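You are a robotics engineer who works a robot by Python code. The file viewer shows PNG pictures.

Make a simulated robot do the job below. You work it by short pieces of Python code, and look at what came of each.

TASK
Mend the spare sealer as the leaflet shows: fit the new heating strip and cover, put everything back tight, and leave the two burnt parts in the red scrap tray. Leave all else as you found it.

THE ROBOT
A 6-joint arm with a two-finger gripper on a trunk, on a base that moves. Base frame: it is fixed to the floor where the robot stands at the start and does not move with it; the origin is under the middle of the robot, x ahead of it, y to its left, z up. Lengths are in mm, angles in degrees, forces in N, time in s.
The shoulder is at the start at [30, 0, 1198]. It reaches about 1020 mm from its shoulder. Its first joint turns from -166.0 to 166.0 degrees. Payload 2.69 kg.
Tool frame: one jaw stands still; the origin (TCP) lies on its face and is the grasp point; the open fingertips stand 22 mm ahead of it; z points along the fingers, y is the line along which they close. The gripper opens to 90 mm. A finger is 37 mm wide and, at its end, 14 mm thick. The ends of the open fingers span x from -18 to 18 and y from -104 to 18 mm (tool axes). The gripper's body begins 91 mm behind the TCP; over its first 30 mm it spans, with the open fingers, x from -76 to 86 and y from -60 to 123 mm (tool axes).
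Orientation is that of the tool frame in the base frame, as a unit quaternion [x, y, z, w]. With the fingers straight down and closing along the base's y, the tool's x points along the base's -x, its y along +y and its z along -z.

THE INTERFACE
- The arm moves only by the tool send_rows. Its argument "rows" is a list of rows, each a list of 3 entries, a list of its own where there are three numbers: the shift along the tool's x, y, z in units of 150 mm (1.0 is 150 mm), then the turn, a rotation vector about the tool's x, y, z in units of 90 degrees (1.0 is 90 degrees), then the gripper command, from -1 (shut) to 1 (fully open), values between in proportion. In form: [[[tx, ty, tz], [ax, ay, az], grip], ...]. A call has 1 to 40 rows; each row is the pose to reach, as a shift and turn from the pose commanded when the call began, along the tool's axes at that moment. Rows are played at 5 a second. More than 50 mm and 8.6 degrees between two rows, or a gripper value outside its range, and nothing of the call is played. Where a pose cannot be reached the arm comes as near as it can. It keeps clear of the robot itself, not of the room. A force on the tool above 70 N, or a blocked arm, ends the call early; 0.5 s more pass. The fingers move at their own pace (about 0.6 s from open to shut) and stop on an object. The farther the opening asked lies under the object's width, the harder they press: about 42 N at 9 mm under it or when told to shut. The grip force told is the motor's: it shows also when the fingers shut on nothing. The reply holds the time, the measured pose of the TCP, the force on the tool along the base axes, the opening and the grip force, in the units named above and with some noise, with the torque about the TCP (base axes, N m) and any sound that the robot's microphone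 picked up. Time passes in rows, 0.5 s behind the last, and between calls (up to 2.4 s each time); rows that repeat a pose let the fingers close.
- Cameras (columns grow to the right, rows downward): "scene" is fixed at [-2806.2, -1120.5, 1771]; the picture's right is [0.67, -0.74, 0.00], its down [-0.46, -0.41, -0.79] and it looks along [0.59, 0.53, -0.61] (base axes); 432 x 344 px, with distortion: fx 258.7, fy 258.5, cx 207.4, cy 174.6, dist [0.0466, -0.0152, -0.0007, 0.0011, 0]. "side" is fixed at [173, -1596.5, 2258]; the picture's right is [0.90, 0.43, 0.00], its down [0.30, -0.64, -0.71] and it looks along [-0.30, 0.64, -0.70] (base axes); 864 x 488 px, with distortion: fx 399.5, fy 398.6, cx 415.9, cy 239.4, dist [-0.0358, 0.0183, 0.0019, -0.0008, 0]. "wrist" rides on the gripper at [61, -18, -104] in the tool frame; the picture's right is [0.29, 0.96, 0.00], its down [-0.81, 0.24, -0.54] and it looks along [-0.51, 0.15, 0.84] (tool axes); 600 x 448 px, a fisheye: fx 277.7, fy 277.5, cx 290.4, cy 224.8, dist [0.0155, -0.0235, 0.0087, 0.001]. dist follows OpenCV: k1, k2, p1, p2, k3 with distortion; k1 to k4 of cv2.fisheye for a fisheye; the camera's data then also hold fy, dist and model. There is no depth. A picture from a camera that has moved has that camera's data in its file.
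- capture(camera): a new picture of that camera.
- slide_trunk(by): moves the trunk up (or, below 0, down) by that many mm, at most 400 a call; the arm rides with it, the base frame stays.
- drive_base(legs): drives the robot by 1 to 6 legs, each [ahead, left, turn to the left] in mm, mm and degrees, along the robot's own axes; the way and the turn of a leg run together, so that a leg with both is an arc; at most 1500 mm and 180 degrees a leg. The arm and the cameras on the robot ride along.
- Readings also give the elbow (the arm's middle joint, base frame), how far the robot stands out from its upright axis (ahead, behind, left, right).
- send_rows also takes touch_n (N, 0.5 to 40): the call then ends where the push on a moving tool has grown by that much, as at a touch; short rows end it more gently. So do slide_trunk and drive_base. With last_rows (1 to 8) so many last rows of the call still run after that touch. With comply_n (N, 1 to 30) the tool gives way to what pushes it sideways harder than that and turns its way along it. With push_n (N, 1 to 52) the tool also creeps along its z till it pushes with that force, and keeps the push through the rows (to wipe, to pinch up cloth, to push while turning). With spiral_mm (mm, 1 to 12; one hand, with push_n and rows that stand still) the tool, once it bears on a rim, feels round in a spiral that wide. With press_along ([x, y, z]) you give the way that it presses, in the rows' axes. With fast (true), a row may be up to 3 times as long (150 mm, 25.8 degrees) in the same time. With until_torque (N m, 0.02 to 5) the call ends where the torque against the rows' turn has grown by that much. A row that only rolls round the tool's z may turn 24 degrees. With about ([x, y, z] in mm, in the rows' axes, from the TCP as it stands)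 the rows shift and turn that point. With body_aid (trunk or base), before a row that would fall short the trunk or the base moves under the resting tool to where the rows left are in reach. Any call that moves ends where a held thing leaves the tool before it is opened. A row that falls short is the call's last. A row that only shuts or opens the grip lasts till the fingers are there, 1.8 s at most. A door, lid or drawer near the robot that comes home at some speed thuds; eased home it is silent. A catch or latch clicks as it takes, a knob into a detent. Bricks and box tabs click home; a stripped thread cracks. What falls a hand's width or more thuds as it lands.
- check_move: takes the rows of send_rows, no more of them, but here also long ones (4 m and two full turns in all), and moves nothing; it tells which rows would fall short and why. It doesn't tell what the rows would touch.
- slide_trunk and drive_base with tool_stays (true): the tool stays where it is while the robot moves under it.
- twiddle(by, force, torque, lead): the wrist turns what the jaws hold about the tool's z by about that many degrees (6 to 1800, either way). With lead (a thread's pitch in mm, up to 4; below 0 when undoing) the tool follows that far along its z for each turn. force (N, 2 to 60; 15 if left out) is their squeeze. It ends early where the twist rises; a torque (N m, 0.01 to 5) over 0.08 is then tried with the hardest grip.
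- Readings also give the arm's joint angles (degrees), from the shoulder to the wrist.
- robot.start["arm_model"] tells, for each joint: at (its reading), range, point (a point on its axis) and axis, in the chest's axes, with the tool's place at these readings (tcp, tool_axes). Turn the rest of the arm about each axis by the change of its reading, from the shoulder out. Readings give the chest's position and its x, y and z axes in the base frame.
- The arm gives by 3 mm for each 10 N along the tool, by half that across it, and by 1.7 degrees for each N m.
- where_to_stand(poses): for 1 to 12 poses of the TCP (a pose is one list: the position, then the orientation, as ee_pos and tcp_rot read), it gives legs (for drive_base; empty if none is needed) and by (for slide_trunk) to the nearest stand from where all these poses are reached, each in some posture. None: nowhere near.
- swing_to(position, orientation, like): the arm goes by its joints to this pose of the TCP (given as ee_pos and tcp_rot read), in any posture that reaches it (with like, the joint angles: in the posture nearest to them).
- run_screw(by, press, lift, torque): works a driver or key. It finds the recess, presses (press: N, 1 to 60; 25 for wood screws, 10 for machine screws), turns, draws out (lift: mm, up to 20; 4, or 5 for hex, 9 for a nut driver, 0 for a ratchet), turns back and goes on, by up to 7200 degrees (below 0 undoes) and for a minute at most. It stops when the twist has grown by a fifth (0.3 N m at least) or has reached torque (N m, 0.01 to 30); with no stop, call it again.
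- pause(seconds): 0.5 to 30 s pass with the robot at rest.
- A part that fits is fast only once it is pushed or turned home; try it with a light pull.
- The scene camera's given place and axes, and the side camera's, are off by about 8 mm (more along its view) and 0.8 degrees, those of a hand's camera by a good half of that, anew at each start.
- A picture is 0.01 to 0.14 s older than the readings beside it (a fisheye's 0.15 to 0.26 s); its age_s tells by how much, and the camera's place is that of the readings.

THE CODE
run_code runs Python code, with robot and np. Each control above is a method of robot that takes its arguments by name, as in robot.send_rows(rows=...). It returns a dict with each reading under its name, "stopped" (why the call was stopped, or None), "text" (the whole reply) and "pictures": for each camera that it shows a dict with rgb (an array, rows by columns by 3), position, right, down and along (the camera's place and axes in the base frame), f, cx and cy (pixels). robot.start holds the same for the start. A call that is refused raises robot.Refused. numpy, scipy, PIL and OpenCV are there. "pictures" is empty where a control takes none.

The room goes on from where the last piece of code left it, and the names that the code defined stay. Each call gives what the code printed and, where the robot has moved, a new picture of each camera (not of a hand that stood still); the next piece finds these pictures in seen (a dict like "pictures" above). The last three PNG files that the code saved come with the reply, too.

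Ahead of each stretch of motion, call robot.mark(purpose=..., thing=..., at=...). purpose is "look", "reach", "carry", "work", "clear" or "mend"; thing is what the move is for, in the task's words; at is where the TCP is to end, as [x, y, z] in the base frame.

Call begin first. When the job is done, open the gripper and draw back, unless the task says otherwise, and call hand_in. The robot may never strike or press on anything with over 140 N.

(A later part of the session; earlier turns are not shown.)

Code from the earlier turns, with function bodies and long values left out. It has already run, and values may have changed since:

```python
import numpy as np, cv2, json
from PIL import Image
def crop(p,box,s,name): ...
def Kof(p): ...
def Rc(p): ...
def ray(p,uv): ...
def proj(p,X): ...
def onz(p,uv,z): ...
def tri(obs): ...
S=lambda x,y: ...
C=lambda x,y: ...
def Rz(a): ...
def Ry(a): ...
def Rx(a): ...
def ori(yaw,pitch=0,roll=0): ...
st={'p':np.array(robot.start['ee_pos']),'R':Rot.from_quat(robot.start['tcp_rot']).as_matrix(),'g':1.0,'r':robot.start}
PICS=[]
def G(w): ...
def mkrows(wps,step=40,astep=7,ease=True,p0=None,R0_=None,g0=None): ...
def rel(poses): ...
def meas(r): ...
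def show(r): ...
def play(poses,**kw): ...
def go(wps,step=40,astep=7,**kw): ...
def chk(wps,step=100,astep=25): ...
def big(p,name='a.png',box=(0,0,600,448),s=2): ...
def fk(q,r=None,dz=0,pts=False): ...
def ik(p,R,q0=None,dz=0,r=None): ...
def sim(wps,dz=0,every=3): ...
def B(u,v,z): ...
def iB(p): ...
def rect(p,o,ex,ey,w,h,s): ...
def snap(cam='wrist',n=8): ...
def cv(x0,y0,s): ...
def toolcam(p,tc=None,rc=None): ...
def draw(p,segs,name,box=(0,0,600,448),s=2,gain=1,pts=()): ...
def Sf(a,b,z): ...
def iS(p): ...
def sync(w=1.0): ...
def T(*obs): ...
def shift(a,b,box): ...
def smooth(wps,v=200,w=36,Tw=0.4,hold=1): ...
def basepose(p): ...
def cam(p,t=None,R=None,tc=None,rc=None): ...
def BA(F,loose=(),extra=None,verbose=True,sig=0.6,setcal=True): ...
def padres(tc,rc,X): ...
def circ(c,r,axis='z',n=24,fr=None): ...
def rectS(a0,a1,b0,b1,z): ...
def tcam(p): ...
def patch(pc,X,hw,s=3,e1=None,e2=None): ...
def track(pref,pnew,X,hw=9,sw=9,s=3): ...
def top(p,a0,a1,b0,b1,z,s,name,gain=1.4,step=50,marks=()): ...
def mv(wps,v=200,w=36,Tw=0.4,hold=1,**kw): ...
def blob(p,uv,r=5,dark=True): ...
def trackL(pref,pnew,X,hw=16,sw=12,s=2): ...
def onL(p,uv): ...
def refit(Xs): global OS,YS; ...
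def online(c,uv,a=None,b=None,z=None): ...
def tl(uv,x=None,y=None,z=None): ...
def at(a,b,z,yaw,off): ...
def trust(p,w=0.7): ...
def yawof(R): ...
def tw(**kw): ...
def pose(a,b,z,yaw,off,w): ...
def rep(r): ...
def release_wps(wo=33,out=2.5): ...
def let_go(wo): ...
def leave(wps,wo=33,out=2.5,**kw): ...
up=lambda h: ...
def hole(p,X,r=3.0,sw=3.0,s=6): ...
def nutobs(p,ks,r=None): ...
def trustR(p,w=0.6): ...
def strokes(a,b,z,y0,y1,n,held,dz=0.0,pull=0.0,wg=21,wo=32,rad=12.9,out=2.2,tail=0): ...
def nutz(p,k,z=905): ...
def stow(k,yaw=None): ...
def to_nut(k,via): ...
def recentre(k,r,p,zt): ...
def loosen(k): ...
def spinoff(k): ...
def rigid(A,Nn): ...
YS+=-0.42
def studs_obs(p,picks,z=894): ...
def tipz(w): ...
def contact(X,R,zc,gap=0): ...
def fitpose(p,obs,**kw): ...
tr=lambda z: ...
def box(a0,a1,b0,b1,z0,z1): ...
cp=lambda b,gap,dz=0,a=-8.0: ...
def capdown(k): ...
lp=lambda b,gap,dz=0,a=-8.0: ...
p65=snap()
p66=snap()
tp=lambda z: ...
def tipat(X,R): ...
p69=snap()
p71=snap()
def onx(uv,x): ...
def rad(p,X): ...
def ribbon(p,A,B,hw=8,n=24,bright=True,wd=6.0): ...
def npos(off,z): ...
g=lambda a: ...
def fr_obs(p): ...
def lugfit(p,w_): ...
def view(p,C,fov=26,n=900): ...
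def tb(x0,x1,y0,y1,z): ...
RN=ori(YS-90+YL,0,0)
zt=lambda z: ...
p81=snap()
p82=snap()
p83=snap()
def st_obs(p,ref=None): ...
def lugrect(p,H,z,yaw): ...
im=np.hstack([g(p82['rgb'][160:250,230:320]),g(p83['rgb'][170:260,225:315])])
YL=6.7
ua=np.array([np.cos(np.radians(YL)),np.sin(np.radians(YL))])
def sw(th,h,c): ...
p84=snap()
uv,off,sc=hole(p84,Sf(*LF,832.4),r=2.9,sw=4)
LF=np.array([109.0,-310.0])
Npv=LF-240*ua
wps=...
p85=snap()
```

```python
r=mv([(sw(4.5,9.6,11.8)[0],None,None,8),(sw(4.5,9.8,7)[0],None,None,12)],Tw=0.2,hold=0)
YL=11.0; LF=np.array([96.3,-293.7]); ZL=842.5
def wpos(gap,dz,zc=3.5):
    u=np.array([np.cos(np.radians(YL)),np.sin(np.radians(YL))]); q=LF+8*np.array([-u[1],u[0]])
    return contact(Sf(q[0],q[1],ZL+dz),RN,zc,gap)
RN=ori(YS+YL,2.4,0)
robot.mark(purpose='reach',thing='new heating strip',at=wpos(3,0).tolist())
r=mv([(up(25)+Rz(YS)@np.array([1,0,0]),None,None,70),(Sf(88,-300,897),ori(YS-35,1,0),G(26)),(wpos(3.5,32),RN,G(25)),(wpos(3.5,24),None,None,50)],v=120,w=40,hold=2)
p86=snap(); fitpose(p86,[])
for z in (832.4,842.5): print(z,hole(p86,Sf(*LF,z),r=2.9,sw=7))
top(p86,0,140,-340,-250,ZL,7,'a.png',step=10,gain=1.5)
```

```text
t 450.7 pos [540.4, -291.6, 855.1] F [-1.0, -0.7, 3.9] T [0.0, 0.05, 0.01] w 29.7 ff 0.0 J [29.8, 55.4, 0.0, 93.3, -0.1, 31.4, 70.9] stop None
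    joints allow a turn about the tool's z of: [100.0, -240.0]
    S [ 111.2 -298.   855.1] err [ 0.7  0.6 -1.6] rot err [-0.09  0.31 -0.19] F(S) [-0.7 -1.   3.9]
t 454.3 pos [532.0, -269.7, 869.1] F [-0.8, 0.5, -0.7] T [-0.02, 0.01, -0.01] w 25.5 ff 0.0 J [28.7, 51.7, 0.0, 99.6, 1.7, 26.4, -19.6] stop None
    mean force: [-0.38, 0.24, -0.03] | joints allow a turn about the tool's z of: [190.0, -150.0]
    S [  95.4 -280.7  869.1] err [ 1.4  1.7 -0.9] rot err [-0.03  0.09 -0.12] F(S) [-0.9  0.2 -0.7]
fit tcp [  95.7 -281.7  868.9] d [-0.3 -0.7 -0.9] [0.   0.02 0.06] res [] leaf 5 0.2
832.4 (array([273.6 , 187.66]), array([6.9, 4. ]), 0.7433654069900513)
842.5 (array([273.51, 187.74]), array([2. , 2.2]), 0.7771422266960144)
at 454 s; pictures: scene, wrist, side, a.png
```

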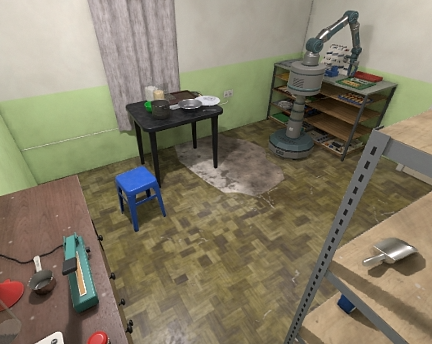

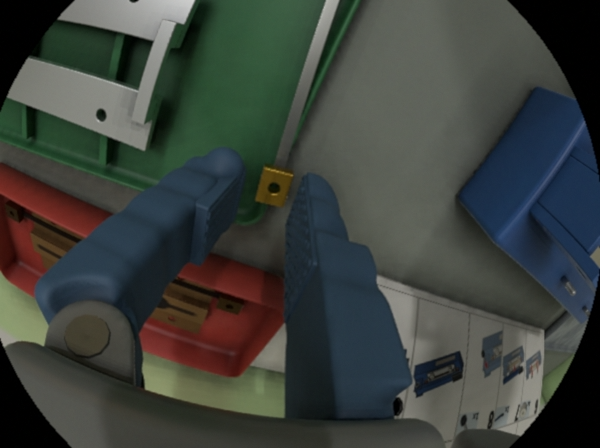

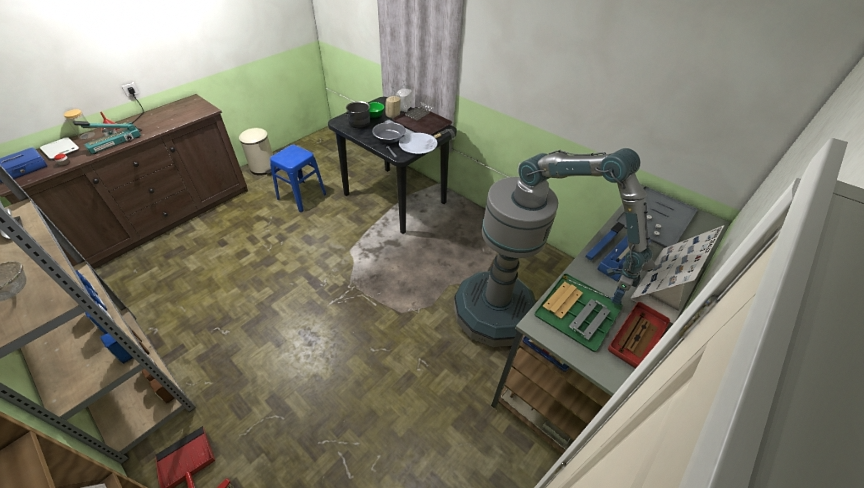

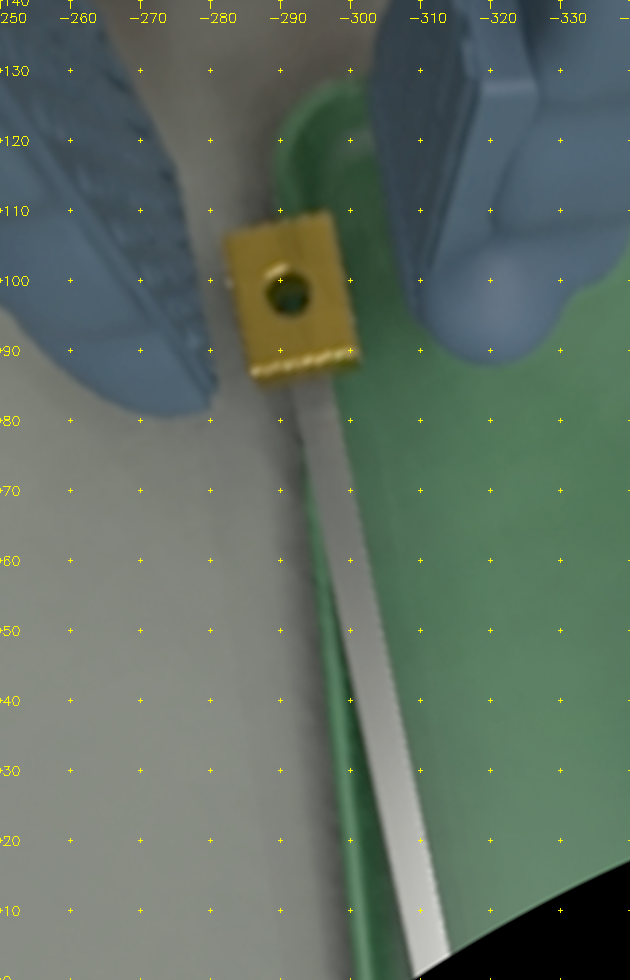

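```python
for z in (840,842.5,845):
    off=hole(p86,Sf(98.3,-291.5,z),r=2.9,sw=3)[1]; lugrect(p86,np.array([98.3,-291.5])+off,z,11)
ribbon(p86,(15,-308,833.2),(78,-296,835.8),hw=6)
lugrect(p69,(121,-317.7),832.4,4);lugrect(p71,(120.7,-321.6),832.4,3)
```

```text
840 len 21.4 wid 15.9 [[0.7, -2.8], [0.7, 2.5], [-0.4, 6.9], [0.3, -1.4]]
842.5 len 21.0 wid 15.6 [[0.5, -2.6], [0.5, 1.7], [-0.6, 0.3], [0.2, -1.5]]
845 len 20.6 wid 15.3 [[0.4, -1.8], [0.2, 2.2], [-0.8, 0.7], [0.1, -1.0]]
band [  15.23 -309.2   833.2 ] [  77.98 -295.9   835.8 ] dir 11.97 width 6.01 res 0.07
832.4 len 20.0 wid 16.7 [[0.0, -0.2], [0.0, -1.0], [-0.1, 0.7], [0.8, 12.8]]
832.4 len 20.1 wid 15.6 [[0.1, -1.1], [0.0, -1.1], [0.2, 0.8], [-0.6, 0.7]]
at 454 s; pictures: none, as the robot has not moved
```

```python
trust(p86,0.9);trustR(p86,.7)
YL=11.9; LF=np.array([98.05,-291.6]); ZL=843.0; RN=ori(YS+YL,2.4,0)
robot.mark(purpose='reach',thing='new heating strip',at=wpos(0,0).tolist())
r=mv([(wpos(3.5,8),RN,G(25),25),(wpos(3,0),None,None,20)],hold=1,Tw=0.2,touch_n=3)
p87=snap(); fitpose(p87,[]); t,R=p87['fit']
uv,off,sc=hole(p87,Sf(*LF,ZL),r=2.9,sw=4); print(off,sc,(R.T@(Sf(*(LF+off),ZL)-t)).round(1))
print(T((cam(p86),hole(p86,Sf(*LF,ZL),r=2.9,sw=4)[0]),(cam(p87),uv)))
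top(p87,20,140,-340,-250,ZL,7,'a.png',step=10,gain=1.5)
```

```text
t 455.9 pos [532.0, -268.9, 846.3] F [0.7, -0.4, -0.9] T [-0.01, 0.02, 0.03] w 25.5 ff 0.1 J [28.5, 54.2, 0.0, 99.0, 1.6, 24.2, -20.4] stop None
    joints allow a turn about the tool's z of: [190.0, -150.0]
    S [  95.1 -280.   846.3] err [-0.6  0.9 -0.2] rot err [-0.24 -0.09 -0.1 ] F(S) [ 0.8 -0.1 -0.9]
fit tcp [  95.3 -280.4  846.8] d [-0.7  0.3 -0.2] [-0.02  0.    0.07] res [] leaf 4 0.13
[-0.1  0.4] 0.7855942845344543 [ -0.2 -11.1   3.9]
[  97.9 -291.5  843.3] [0.4 0.1] [-0.4 -0.1]
[ 530.4 -280.6  843.3]
at 456 s; pictures: scene, wrist, side, a.png
```

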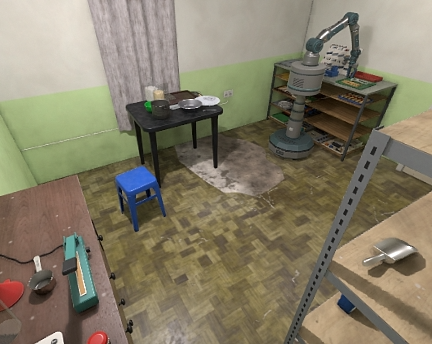

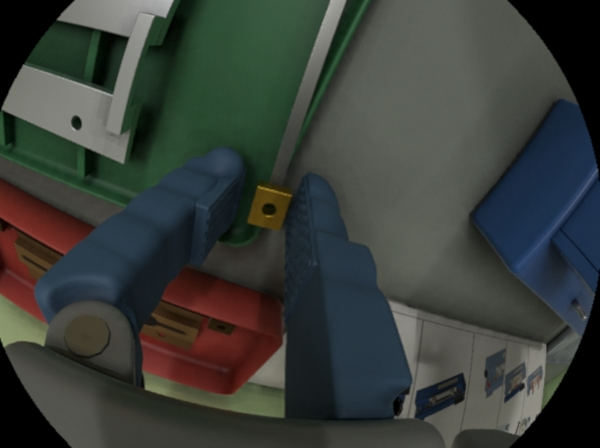

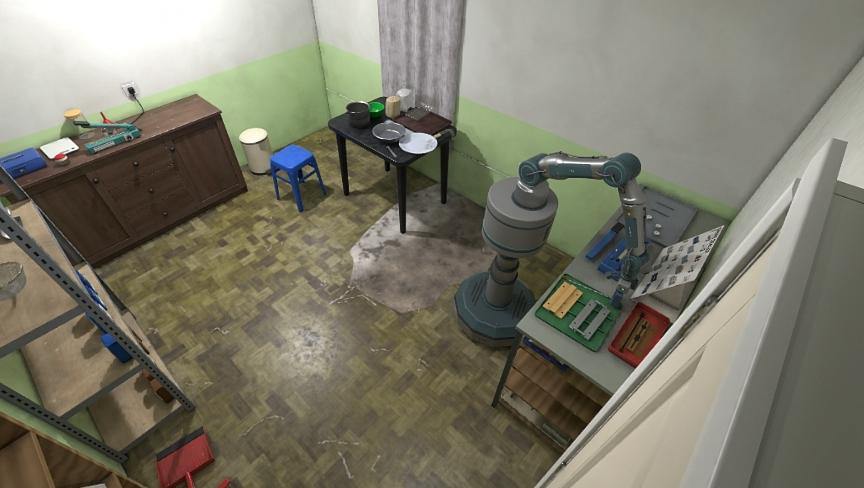

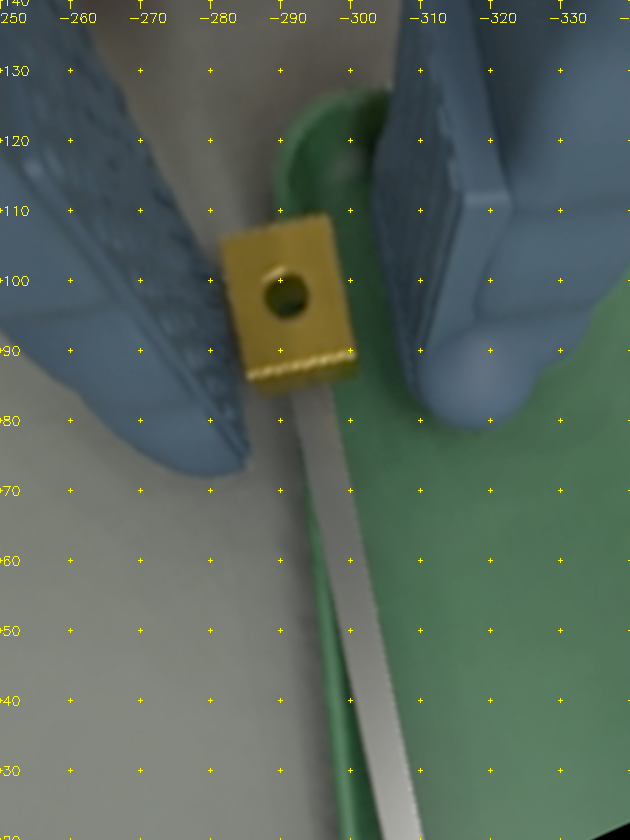

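```python
st['p']=st['p']+(p87['fit'][0]-st['p'])*0.7
P=wpos(0.2,-0.7)
r=play([((st['p']+P)/2,RN,G(22)),(P,RN,G(22)),(P,RN,G(18)),(P,RN,G(9)),(P,RN,G(9)),(P,RN,G(9))])
p88=snap(); fitpose(p88,[])
if r['grip_width']>13 and r['finger_force']>12:
    robot.mark(purpose='carry',thing='new heating strip',at=up(35).tolist())
    RV=ori(YS+YL,0,0)
    r=mv([(up(8)+Rz(YS)@np.array([2.5,0.5,0]),None,None,20),(up(40)+Rz(YS)@np.array([4,0.8,0]),RV,None,60)],hold=2,Tw=0.3)
    p89=snap(); fitpose(p89,[])
    im=np.hstack([g(p88['rgb'][0:260,200:380]),g(p89['rgb'][0:260,200:380])]); Image.fromarray(im).resize((1440,1040),Image.BICUBIC).save('a.png')
```

```text
t 458.1 pos [531.8, -272.7, 845.2] F [-0.9, 0.0, 0.6] T [-0.03, 0.04, 0.02] w 15.3 ff 28.0 J [28.9, 54.5, 0.0, 98.4, 1.8, 24.8, -21.0] stop None
    mean force: [-0.14, -0.17, 0.3] | joints allow a turn about the tool's z of: [190.0, -150.0]
fit tcp [  97.2 -283.6  845.4] d [-0.2  0.1 -0.5] [-0.02  0.01 -0.01] res [] leaf 4 0.1
t 460.0 pos [535.8, -274.8, 885.8] F [0.5, 0.0, -0.6] T [0.0, -0.07, 0.01] w 15.3 ff 27.9 J [28.6, 50.9, 0.0, 97.2, 0.3, 31.5, -19.3] stop None
    mean force: [0.06, 0.44, -0.32] | joints allow a turn about the tool's z of: [190.0, -150.0]
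    S [ 100.8 -284.1  885.8] err [ 0.6 -1.3  0. ] rot err [ 0.14 -0.08  0.02] F(S) [ 0.5  0.2 -0.6]
fit tcp [ 101.1 -284.7  885.4] d [-0.4 -0.4 -0.1] [0.03 0.   0.04] res [] leaf 6 0.19
at 460 s; pictures: scene, wrist, side, a.png
```

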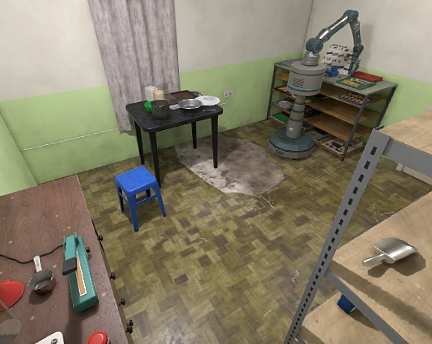

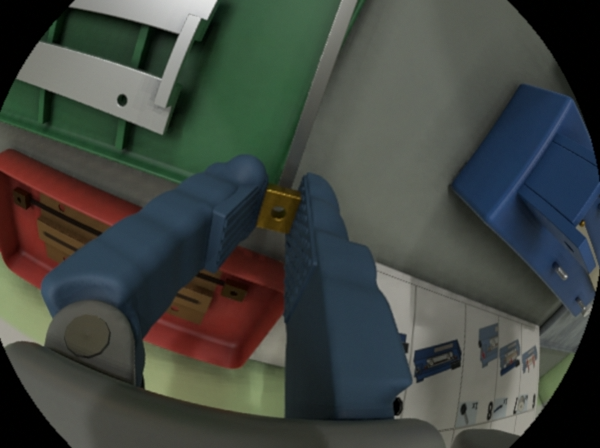

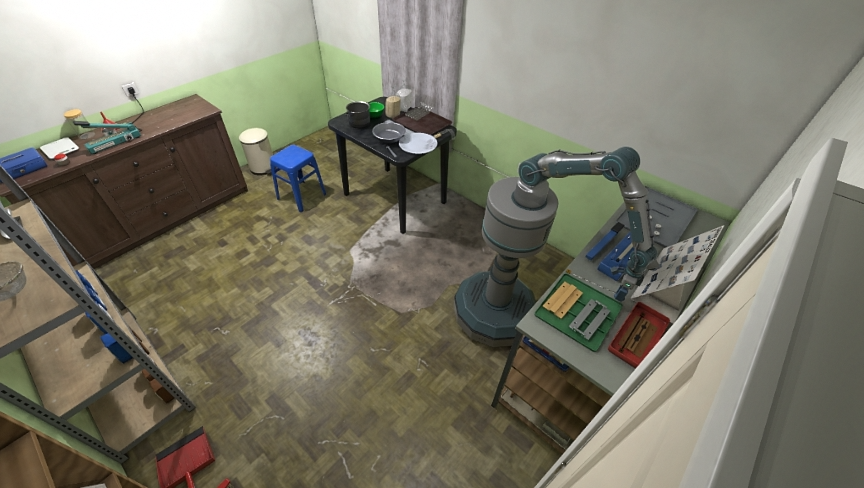

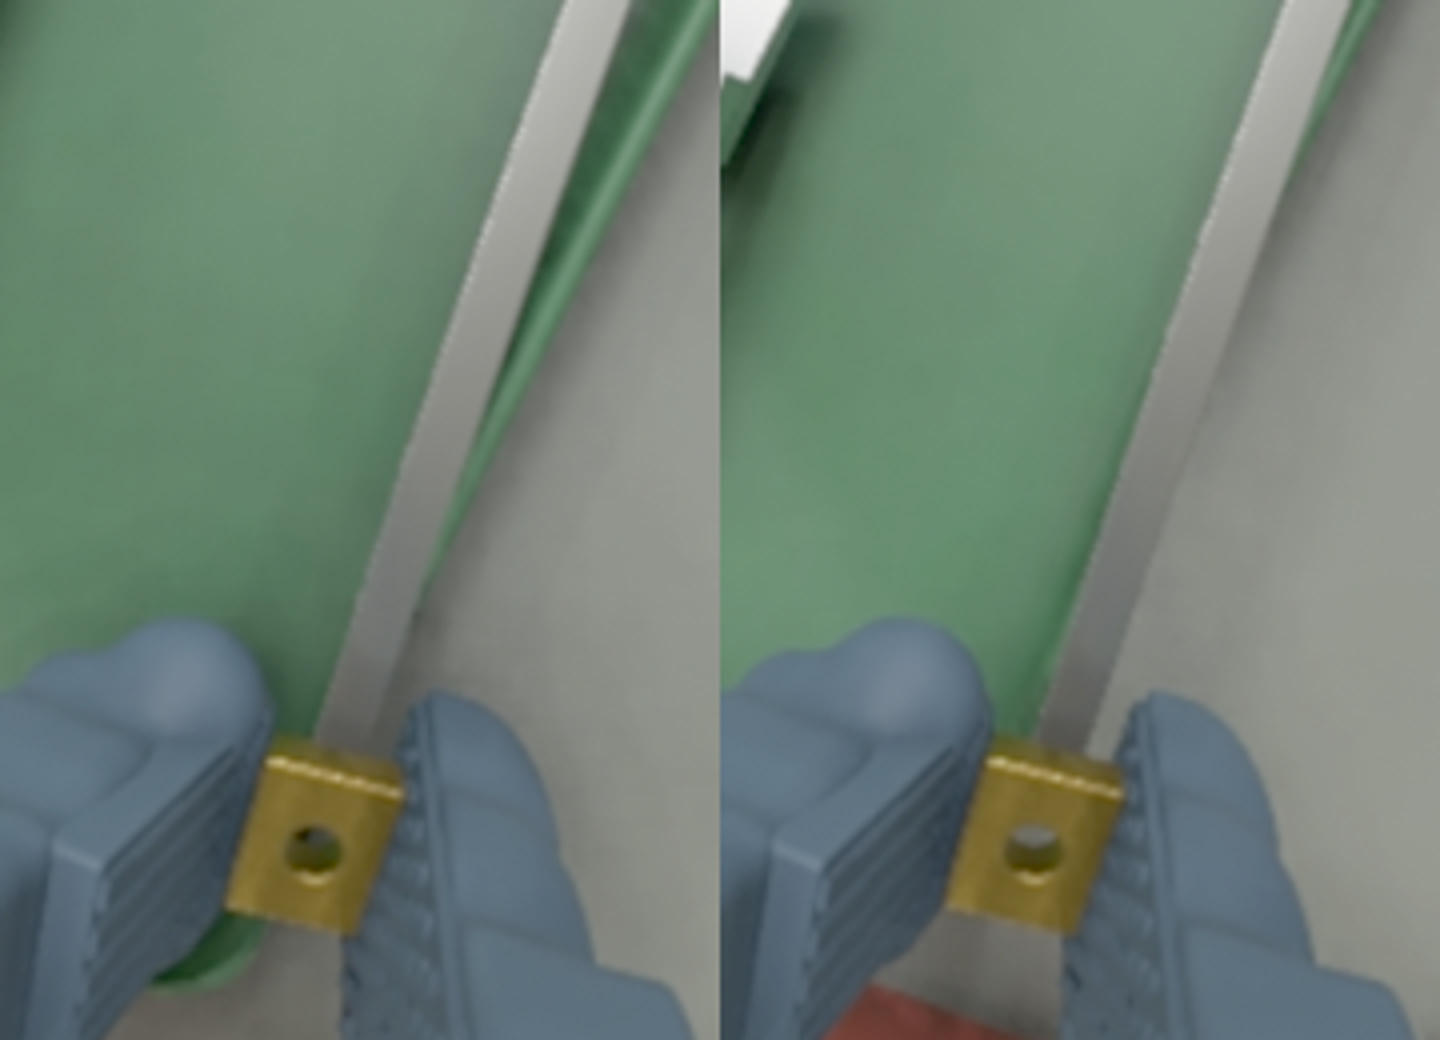

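```python
t,R=p88['fit']
uv,off,sc=hole(p88,Sf(*LF,843.2),r=2.9,sw=3); Hn=R.T@(Sf(*(LF+off),843.2)-t)
A,B=ribbon(p88,(20,-308.2,837.2-78*0.047),(78,-295.9,837.2-20*0.047),hw=6)
At,Bt=R.T@(Sf(*A)-t),R.T@(Sf(*B)-t); dt=(At-Bt)/np.linalg.norm(At-Bt)
print('near hole',Hn.round(2),'ribbon',At.round(2),Bt.round(2),'dir',dt.round(4),'far hole',(Hn+230*dt).round(1))
RS=ori(YS+90,0,0)
def spos(dz,R=None): # near hole over the left post, lug top at 889+dz
    R=RS if R is None else R
    return Sf(0,115,889+dz)-R@Hn
robot.mark(purpose='carry',thing='new heating strip',at=spos(0).tolist())
trust(p89,.7)
r=mv([(Sf(92,-272,950),ori(YS+20),None,130),(Sf(30,-80,972),ori(YS+60),None),(spos(66),RS,None),(spos(28),None,None,80)],v=200,w=40,hold=2)
p90=snap(); fitpose(p90,[])
draw(cam(p90),[circ((0,115,897),2.5),circ((0,115,881),2.5),circ((34,65,894),3),circ((-34,65,894),3),rectS(-8,8,-100,100,881)],'a.png',box=(150,0,450,300),s=4,gain=1.3)
```

```text
band [  19.85 -307.5   833.53] [  77.82 -295.07  836.26] dir 12.1 width 6.08 res 0.05
near hole [ 0.41 -6.75  2.19] ribbon [80.98 -7.26  8.82] [21.63 -7.17  8.33] dir [ 1.   -0.    0.01] far hole [230.4  -7.1   4.1]
t 464.6 pos [582.4, 136.0, 920.8] F [0.2, 0.0, 0.1] T [0.06, -0.01, -0.01] w 15.3 ff 27.4 J [-14.0, 46.6, 0.0, 99.1, -0.1, 34.1, -54.2] stop None
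    mean force: [0.0, -0.06, -0.63] | joints allow a turn about the tool's z of: [220.0, -110.0]
    S [ -6.8 115.1 920.8] err [-0.1 -0.3  1.6] rot err [-0.16 -0.03 -0.2 ] F(S) [0.2 0.1 0.1]
fit tcp [ -6.6 115.8 920.1] d [-0.3  0.2 -0.5] [0.01 0.02 0.  ] res [] leaf 2 0.12
at 465 s; pictures: scene, wrist, side, a.png
```

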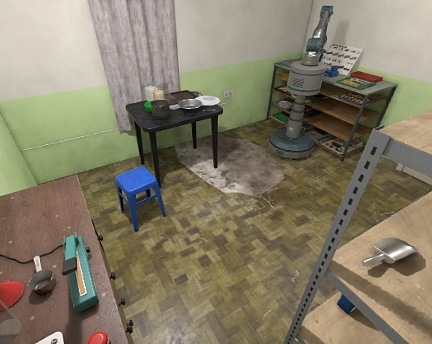

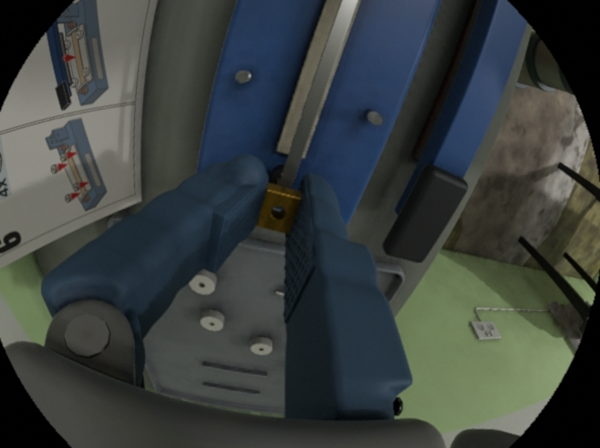

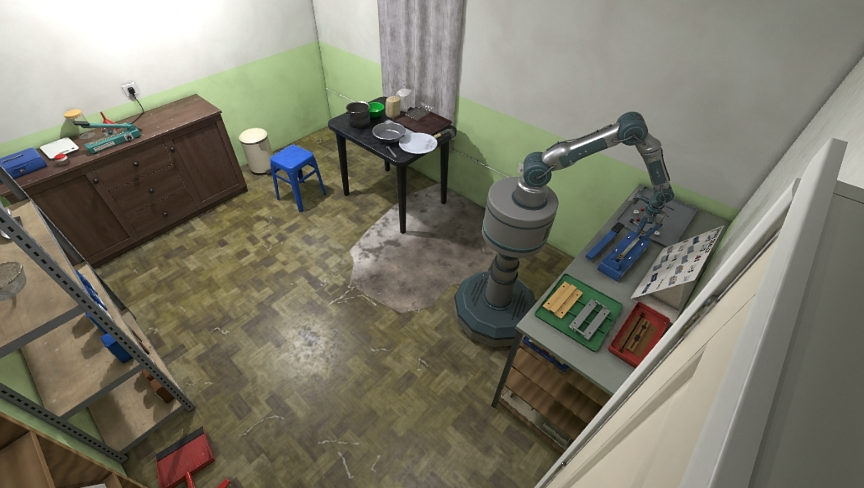

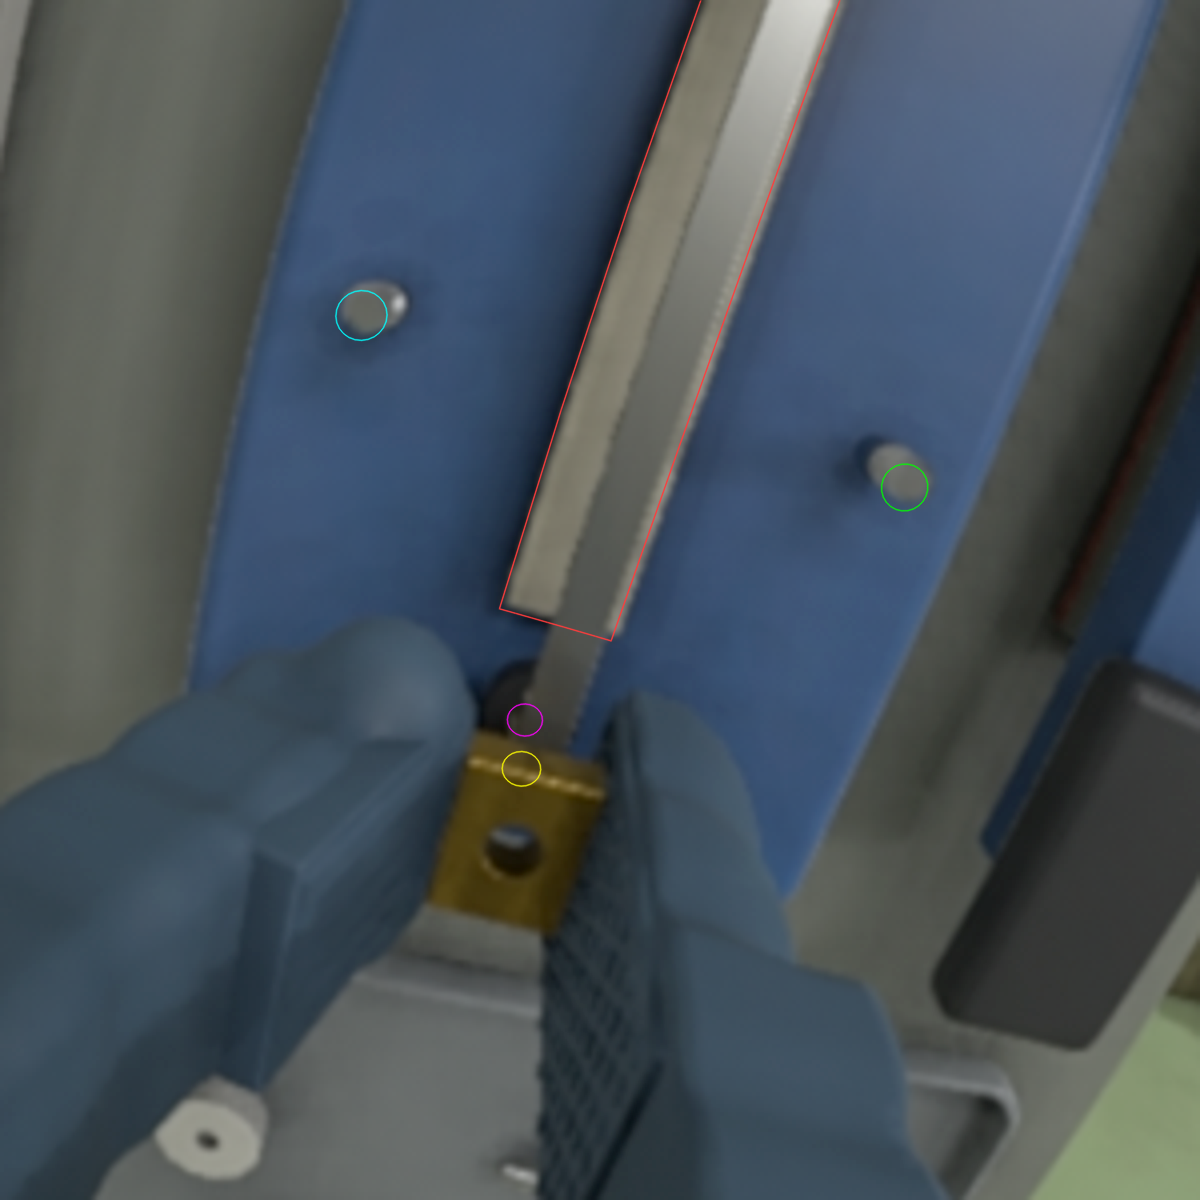

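```python
def edge(p,A,B,hw=3,n=20,sign=1,ch=None,verbose=True):
    """straight edge near the S line A-B; sign=+1: brighter to the left of A->B"""
    c=cam(p); im=p['rgb'].astype(np.float32); gr=(im.mean(2) if ch is None else im@np.array(ch,np.float32)).astype(np.float32); A=np.array(A,float);B=np.array(B,float)
    u=(B-A)/np.linalg.norm(B-A); v=np.cross([0,0,1],u); v/=np.linalg.norm(v); s=np.arange(-hw,hw+.01,.05); out=[]; L=np.linalg.norm(B-A)
    for f in np.linspace(0,1,n):
        pr=0
        for e in (-1,-.5,0,.5,1):
            uv=proj(c,np.array([Sf(*(A+(B-A)*f+u*e+v*t)) for t in s])).astype(np.float32)
            pr=pr+cv2.remap(gr,uv[:,:1],uv[:,1:],cv2.INTER_CUBIC).ravel()/5
        d=np.gradient(cv2.GaussianBlur(pr.reshape(-1,1),(0,0),5).ravel())*sign; out.append((f*L,s[d.argmax()]))
    o=np.array(out); m=np.abs(o[:,1]-np.median(o[:,1]))<1.5
    for it in range(2):
        k=np.polyfit(o[m,0],o[m,1],1); res=o[:,1]-np.polyval(k,o[:,0]); m=np.abs(res)<max(0.12,2*res[m].std())
    A2=A+v*k[1];B2=B+v*np.polyval(k,L)
    if verbose: print('edge',A2.round(2),B2.round(2),'dir',round(np.degrees(np.arctan2(*(B2-A2)[1::-1])),2),'res',res[m].std().round(2),m.sum())
    return A2,B2
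print('p90'); edge(p90,(8,25,881),(8,96,881),sign=1); edge(p90,(-8,25,881),(-8,96,881),sign=-1,ch=(1,0,-1)); edge(p90,(50,35,875),(50,100,875),sign=1,ch=(-1,0,1)); edge(p90,(-50,25,875),(-50,120,875),sign=-1,ch=(-1,0,1))
print('p66'); edge(p66,(8,-70,881),(8,90,881),sign=1,ch=(1,0,-1))
print('p65'); edge(p65,(8,-70,881),(8,90,881),sign=1,ch=(1,0,-1));edge(p65,(-8,-70,881),(-8,90,881),sign=-1,ch=(1,0,-1))
top(p90,-60,60,20,140,894,8,'a.png',step=10,gain=1.5,marks=[(34,65,3),(-34,65,3)])
for i in range(59,66): print(i,iS(PICS[i]['tcp'][0]).round(1),round(yawof(PICS[i]['tcp'][1]),1))
```

```text
p90
edge [  7.47  25.   881.  ] [  7.39  96.   881.  ] dir 90.07 res 0.06 20
edge [ -8.77  25.   881.  ] [ -8.81  96.   881.  ] dir 90.03 res 0.04 20
edge [ 50.48  35.   875.  ] [ 50.44 100.   875.  ] dir 90.04 res 0.06 20
edge [-51.32  25.   875.  ] [-51.24 120.   875.  ] dir 89.96 res 0.05 19
p66
edge [  8.76 -70.   881.  ] [  9.11  90.   881.  ] dir 89.87 res 0.21 17
p65
edge [  8.94 -70.   881.  ] [  9.02  90.   881.  ] dir 89.97 res 0.2 20
edge [ -8.66 -70.   881.  ] [ -8.16  90.   881.  ] dir 89.82 res 0.1 16
59 [-10.7 116.8 926.3] 90.0
60 [ -8.4 115.3 907.4] 90.1
61 [ -8.2 114.2 928.9] 90.0
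62 [-110.3  400.6  846.8] 89.9
63 [ -12.6 -108.2  929.1] 89.9
64 [  -7.7 -108.5  927.5] 90.0
65 [-81.2 305.5 846.2] 89.9
at 465 s; pictures: a.png
```

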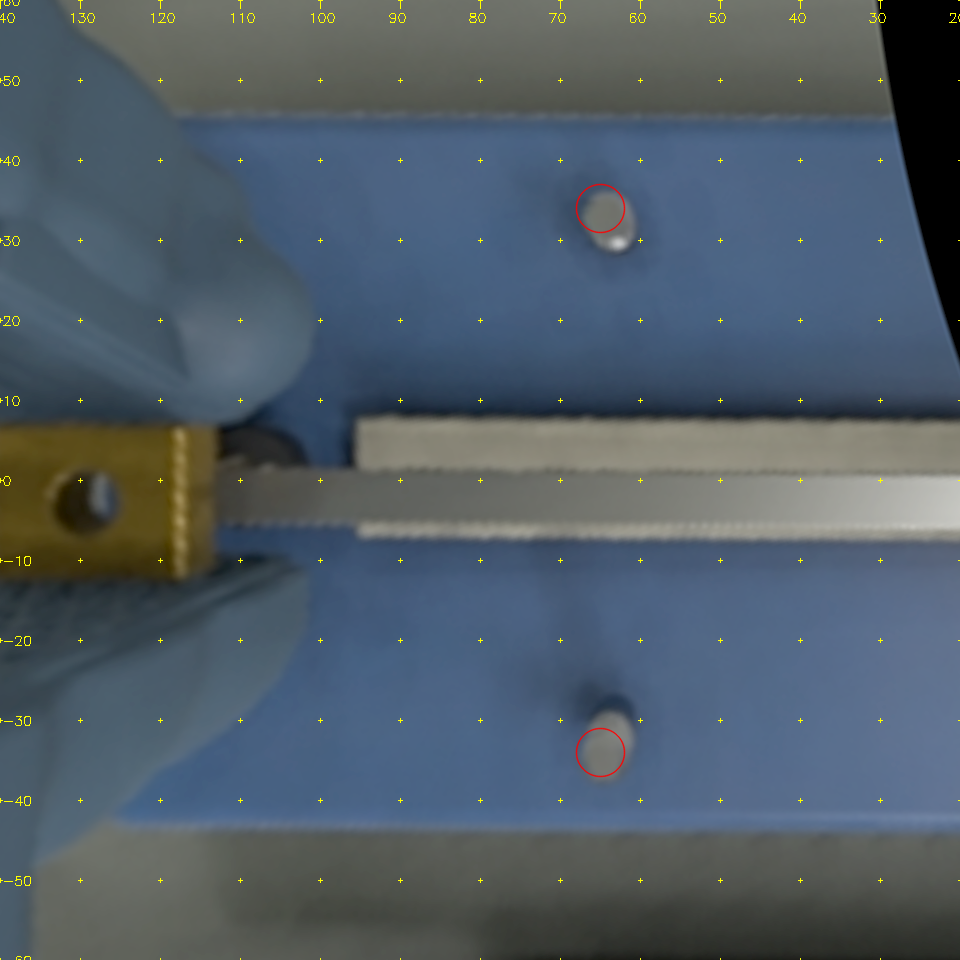

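```python
Hn=np.array([0.41,-7.05,2.19]); Hf=np.array([230.4,-7.2,4.1])
def sealfit(p):
    """shift the picture's pose so that the bar and the stud tops lie on the model"""
    t,R=p['fit']
    e1=edge(p,(8,35,881),(8,92,881),sign=1,verbose=False); e2=edge(p,(-8,35,881),(-8,92,881),sign=-1,ch=(1,0,-1),verbose=False)
    A=(e1[0]+e2[0])/2;B=(e1[1]+e2[1])/2; ang=np.degrees(np.arctan2(*(B-A)[1::-1]))-90
    print('bar centre',A[0].round(2),B[0].round(2),'angle',round(ang,2),'width',(e1[0][0]-e2[0][0]).round(2))
    e3=edge(p,(7,100,881),(2.5,100,881),n=5,sign=-1,verbose=False); print('bar end',e3[0][1].round(2),e3[1][1].round(2))
    return (A[0]+B[0])/2,ang
def holes(p):
    t,R=p['fit']; n,f=iS(t+R@Hn),iS(t+R@Hf); print('near',n.round(2),'far',f.round(2),'yaw',round(yawof(R),2))
    ribbon(p,iS(t+R@np.array([20,-7.2,8.3])),iS(t+R@np.array([76,-7.2,8.8])),hw=5,bright=False)
sealfit(p90); holes(p90)
t,R=p90['fit']; p90['fit']=(t+Rz(YS)@np.array([0.55,0.45,0]),R); trust(p90,0.9); trustR(p90,0.9)
robot.mark(purpose='carry',thing='new heating strip',at=spos(4).tolist())
r=mv([(spos(20.5),RS,None,15)],hold=2,Tw=0.2)
p91=snap(); fitpose(p91,[]); sealfit(p91); holes(p91)
top(p91,-60,60,20,140,894,8,'a.png',step=10,gain=1.5,marks=[(34,65,3),(-34,65,3)])
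Image.fromarray(g(p91['rgb'][160:250,235:325])).resize((900,900),Image.BICUBIC).save('b.png')
```

```text
bar centre -0.64 -0.72 angle 0.08 width 16.25
bar end 101.23 101.05
near [  0.46 115.32 917.87] far [  -0.28 -114.67  916.37] yaw 89.78
band [  0.52  95.72 911.79] [  0.59  39.72 911.39] dir -89.92 width 5.92 res 0.24
t 465.9 pos [581.9, 136.1, 910.8] F [0.1, 0.1, -0.7] T [0.05, 0.02, 0.01] w 15.3 ff 27.9 J [-13.9, 47.6, 0.0, 99.1, 0.0, 33.2, -54.7] stop None
    mean force: [0.15, 0.2, -0.1] | joints allow a turn about the tool's z of: [220.0, -110.0]
    S [ -7.3 115.  910.8] err [-0.3 -0.4 -0.9] rot err [-0.09  0.06  0.21] F(S) [ 0.1  0.1 -0.7]
fit tcp [ -5.8 114.6 910.8] d [ 0.6 -1.1 -0.1] [-0.02  0.   -0.03] res [] leaf 2 0.07
bar centre -0.78 -0.61 angle -0.18 width 16.15
bar end 101.27 101.95
near [  1.25 114.18 908.65] far [   1.8  -115.81  907.08] yaw 90.1
band [  1.3   94.58 902.57] [  1.96  38.58 902.15] dir -89.33 width 5.95 res 0.13
at 466 s; pictures: scene, wrist, side, a.png, b.png
```

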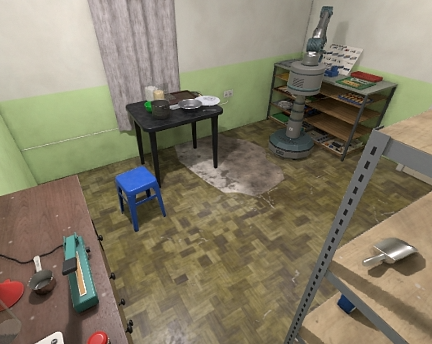

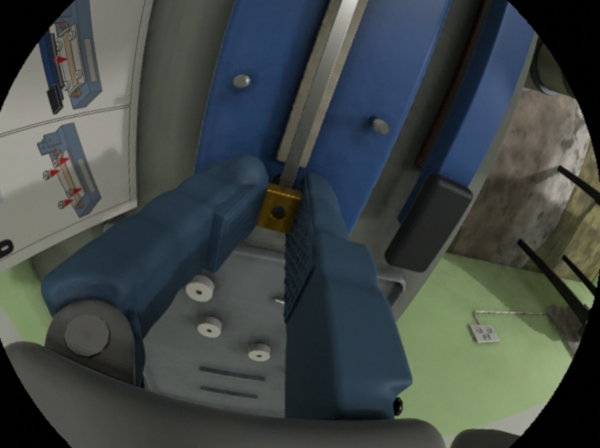

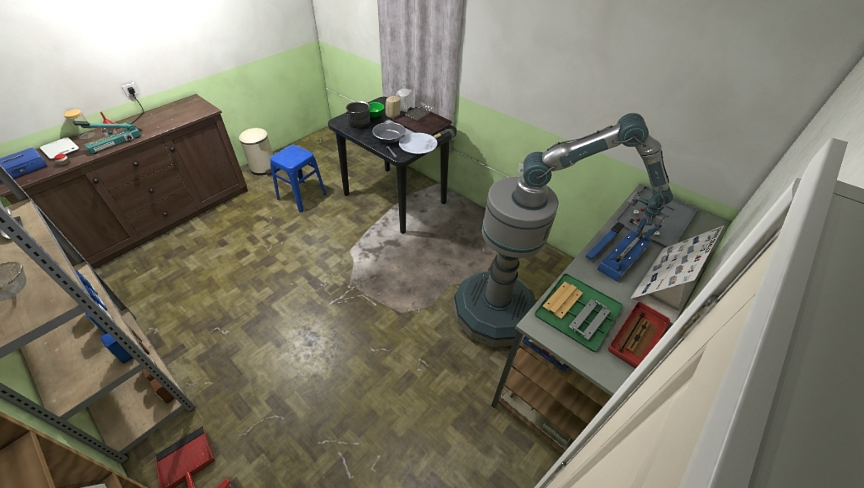

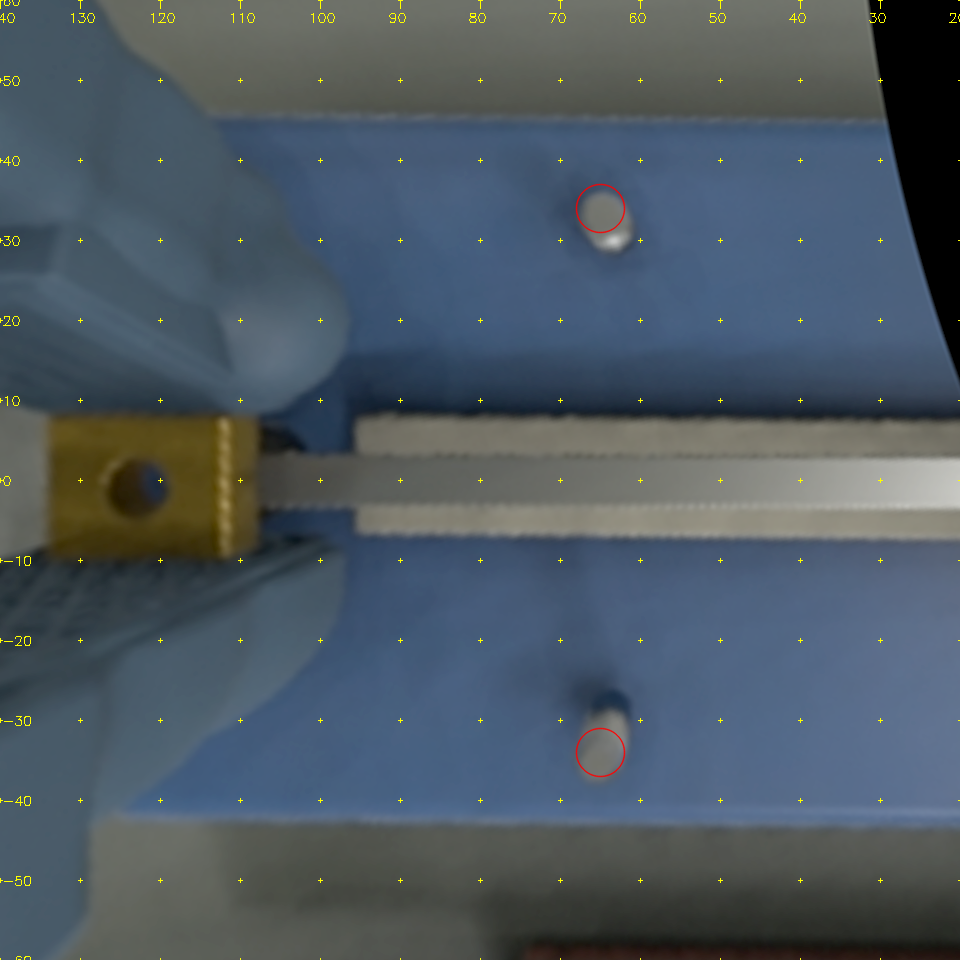

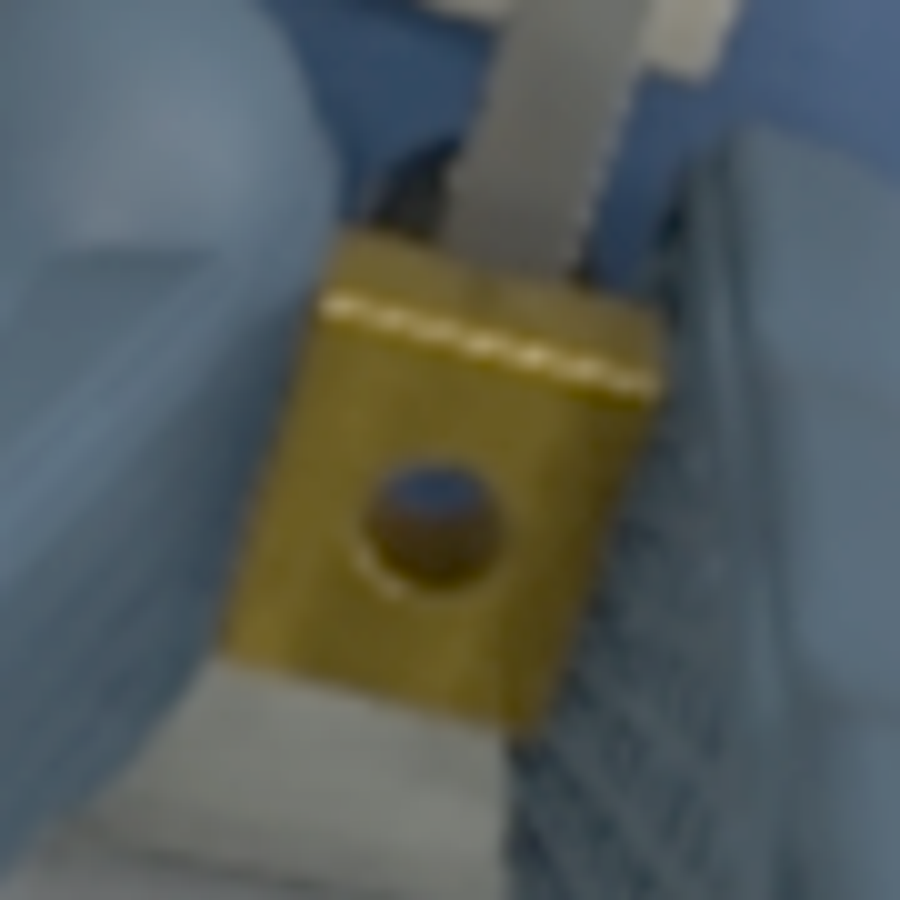

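```python
def align(p):
    t,R=p['fit']; ch=(1,0,-1)
    e1=edge(p,(8,28,881),(8,92,881),sign=1,verbose=False); e2=edge(p,(-8,28,881),(-8,92,881),sign=-1,ch=ch,verbose=False)
    e3=edge(p,(50,38,875),(50,98,875),sign=1,ch=(-1,0,1),verbose=False); e4=edge(p,(-50,28,875),(-50,115,875),sign=-1,ch=(-1,0,1),verbose=False)
    sl=lambda e:(e[1][0]-e[0][0])/(e[1][1]-e[0][1]); at60=lambda e:e[0][0]+sl(e)*(60-e[0][1])
    s_bar=np.mean([sl(e) for e in (e1,e2,e3,e4)]); a_bar=(at60(e1)+at60(e2))/2*0.6+(at60(e3)+at60(e4))/2*0.4
    L=lambda x,y:iS(t+R@np.array([x,y,8.15+0.008*x]))
    r1=edge(p,L(82,-10.2),L(27,-10.2),hw=1.5,sign=-1,ch=ch,verbose=False); r2=edge(p,L(82,-4.2),L(27,-4.2),hw=1.5,sign=1,ch=ch,verbose=False)
    s_r=(sl(r1)+sl(r2))/2; a_r=(at60(r1)+at60(r2))/2
    print('slopes deg',np.degrees([sl(e) for e in (e1,e2,e3,e4,r1,r2)]).round(2),'width',round(at60(r1)-at60(r2),2))
    print('ribbon minus bar: at +115',round(a_r-a_bar+55*(s_r-s_bar),2),'at -115',round(a_r-a_bar-175*(s_r-s_bar),2),'| model',(iS(t+R@Hn)[0]-a_bar-55*s_bar).round(2),(iS(t+R@Hf)[0]-a_bar+175*s_bar).round(2),'near',iS(t+R@Hn).round(2))
align(p90); align(p91)
```

```text
slopes deg [-0.1  -0.01 -0.12  0.09  0.17  0.32] width 5.8
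ribbon minus bar: at +115 1.24 at -115 0.13 | model 1.06 0.19 near [  1.01 115.77 917.87]
slopes deg [ 0.18  0.14  0.15  0.22 -0.13  0.11] width 6.16
ribbon minus bar: at +115 1.79 at -115 2.51 | model 1.68 2.92 near [  1.25 114.18 908.65]
at 466 s; pictures: none, as the robot has not moved
```

```python
def nudge(da,db,dz,dyaw=0,v=8,hold=2,**kw):
    return mv([(st['p']+Rz(YS)@np.array([da,db,dz]),Rz(dyaw)@st['R'],None,v)],hold=hold,Tw=0.2,**kw)
r=nudge(-1.8,0.7,-1.2,-0.24)
p92=snap(); fitpose(p92,[]); align(p92); sealfit(p92)
top(p92,-60,60,20,140,894,8,'a.png',step=10,gain=1.5,marks=[(34,65,3),(-34,65,3)])
```

```text
t 467.0 pos [579.4, 136.9, 910.6] F [0.4, -0.6, -1.0] T [0.02, 0.01, -0.02] w 15.3 ff 28.1 J [-14.1, 47.6, 0.0, 99.2, 0.0, 33.1, -54.5] stop None
    mean force: [0.26, 0.19, -0.09] | joints allow a turn about the tool's z of: [220.0, -110.0]
    S [-10.  114.8 910.6] err [-1.1 -1.3  0.1] rot err [-0.09  0.06  0.45] F(S) [ 0.6 -0.4 -1. ]
fit tcp [ -7.8 115.8 910.4] d [ 0.6 -0.5  0.2] [-0.01 -0.01 -0.02] res [] leaf 2 0.05
slopes deg [ 0.07  0.07  0.03  0.18 -0.17  0.14] width 6.01
ribbon minus bar: at +115 -0.18 at -115 0.24 | model -0.32 0.8 near [ -0.78 115.42 908.17]
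bar centre -0.66 -0.58 angle -0.08 width 16.18
bar end 101.4 101.32
at 467 s; pictures: scene, wrist, side, a.png
```

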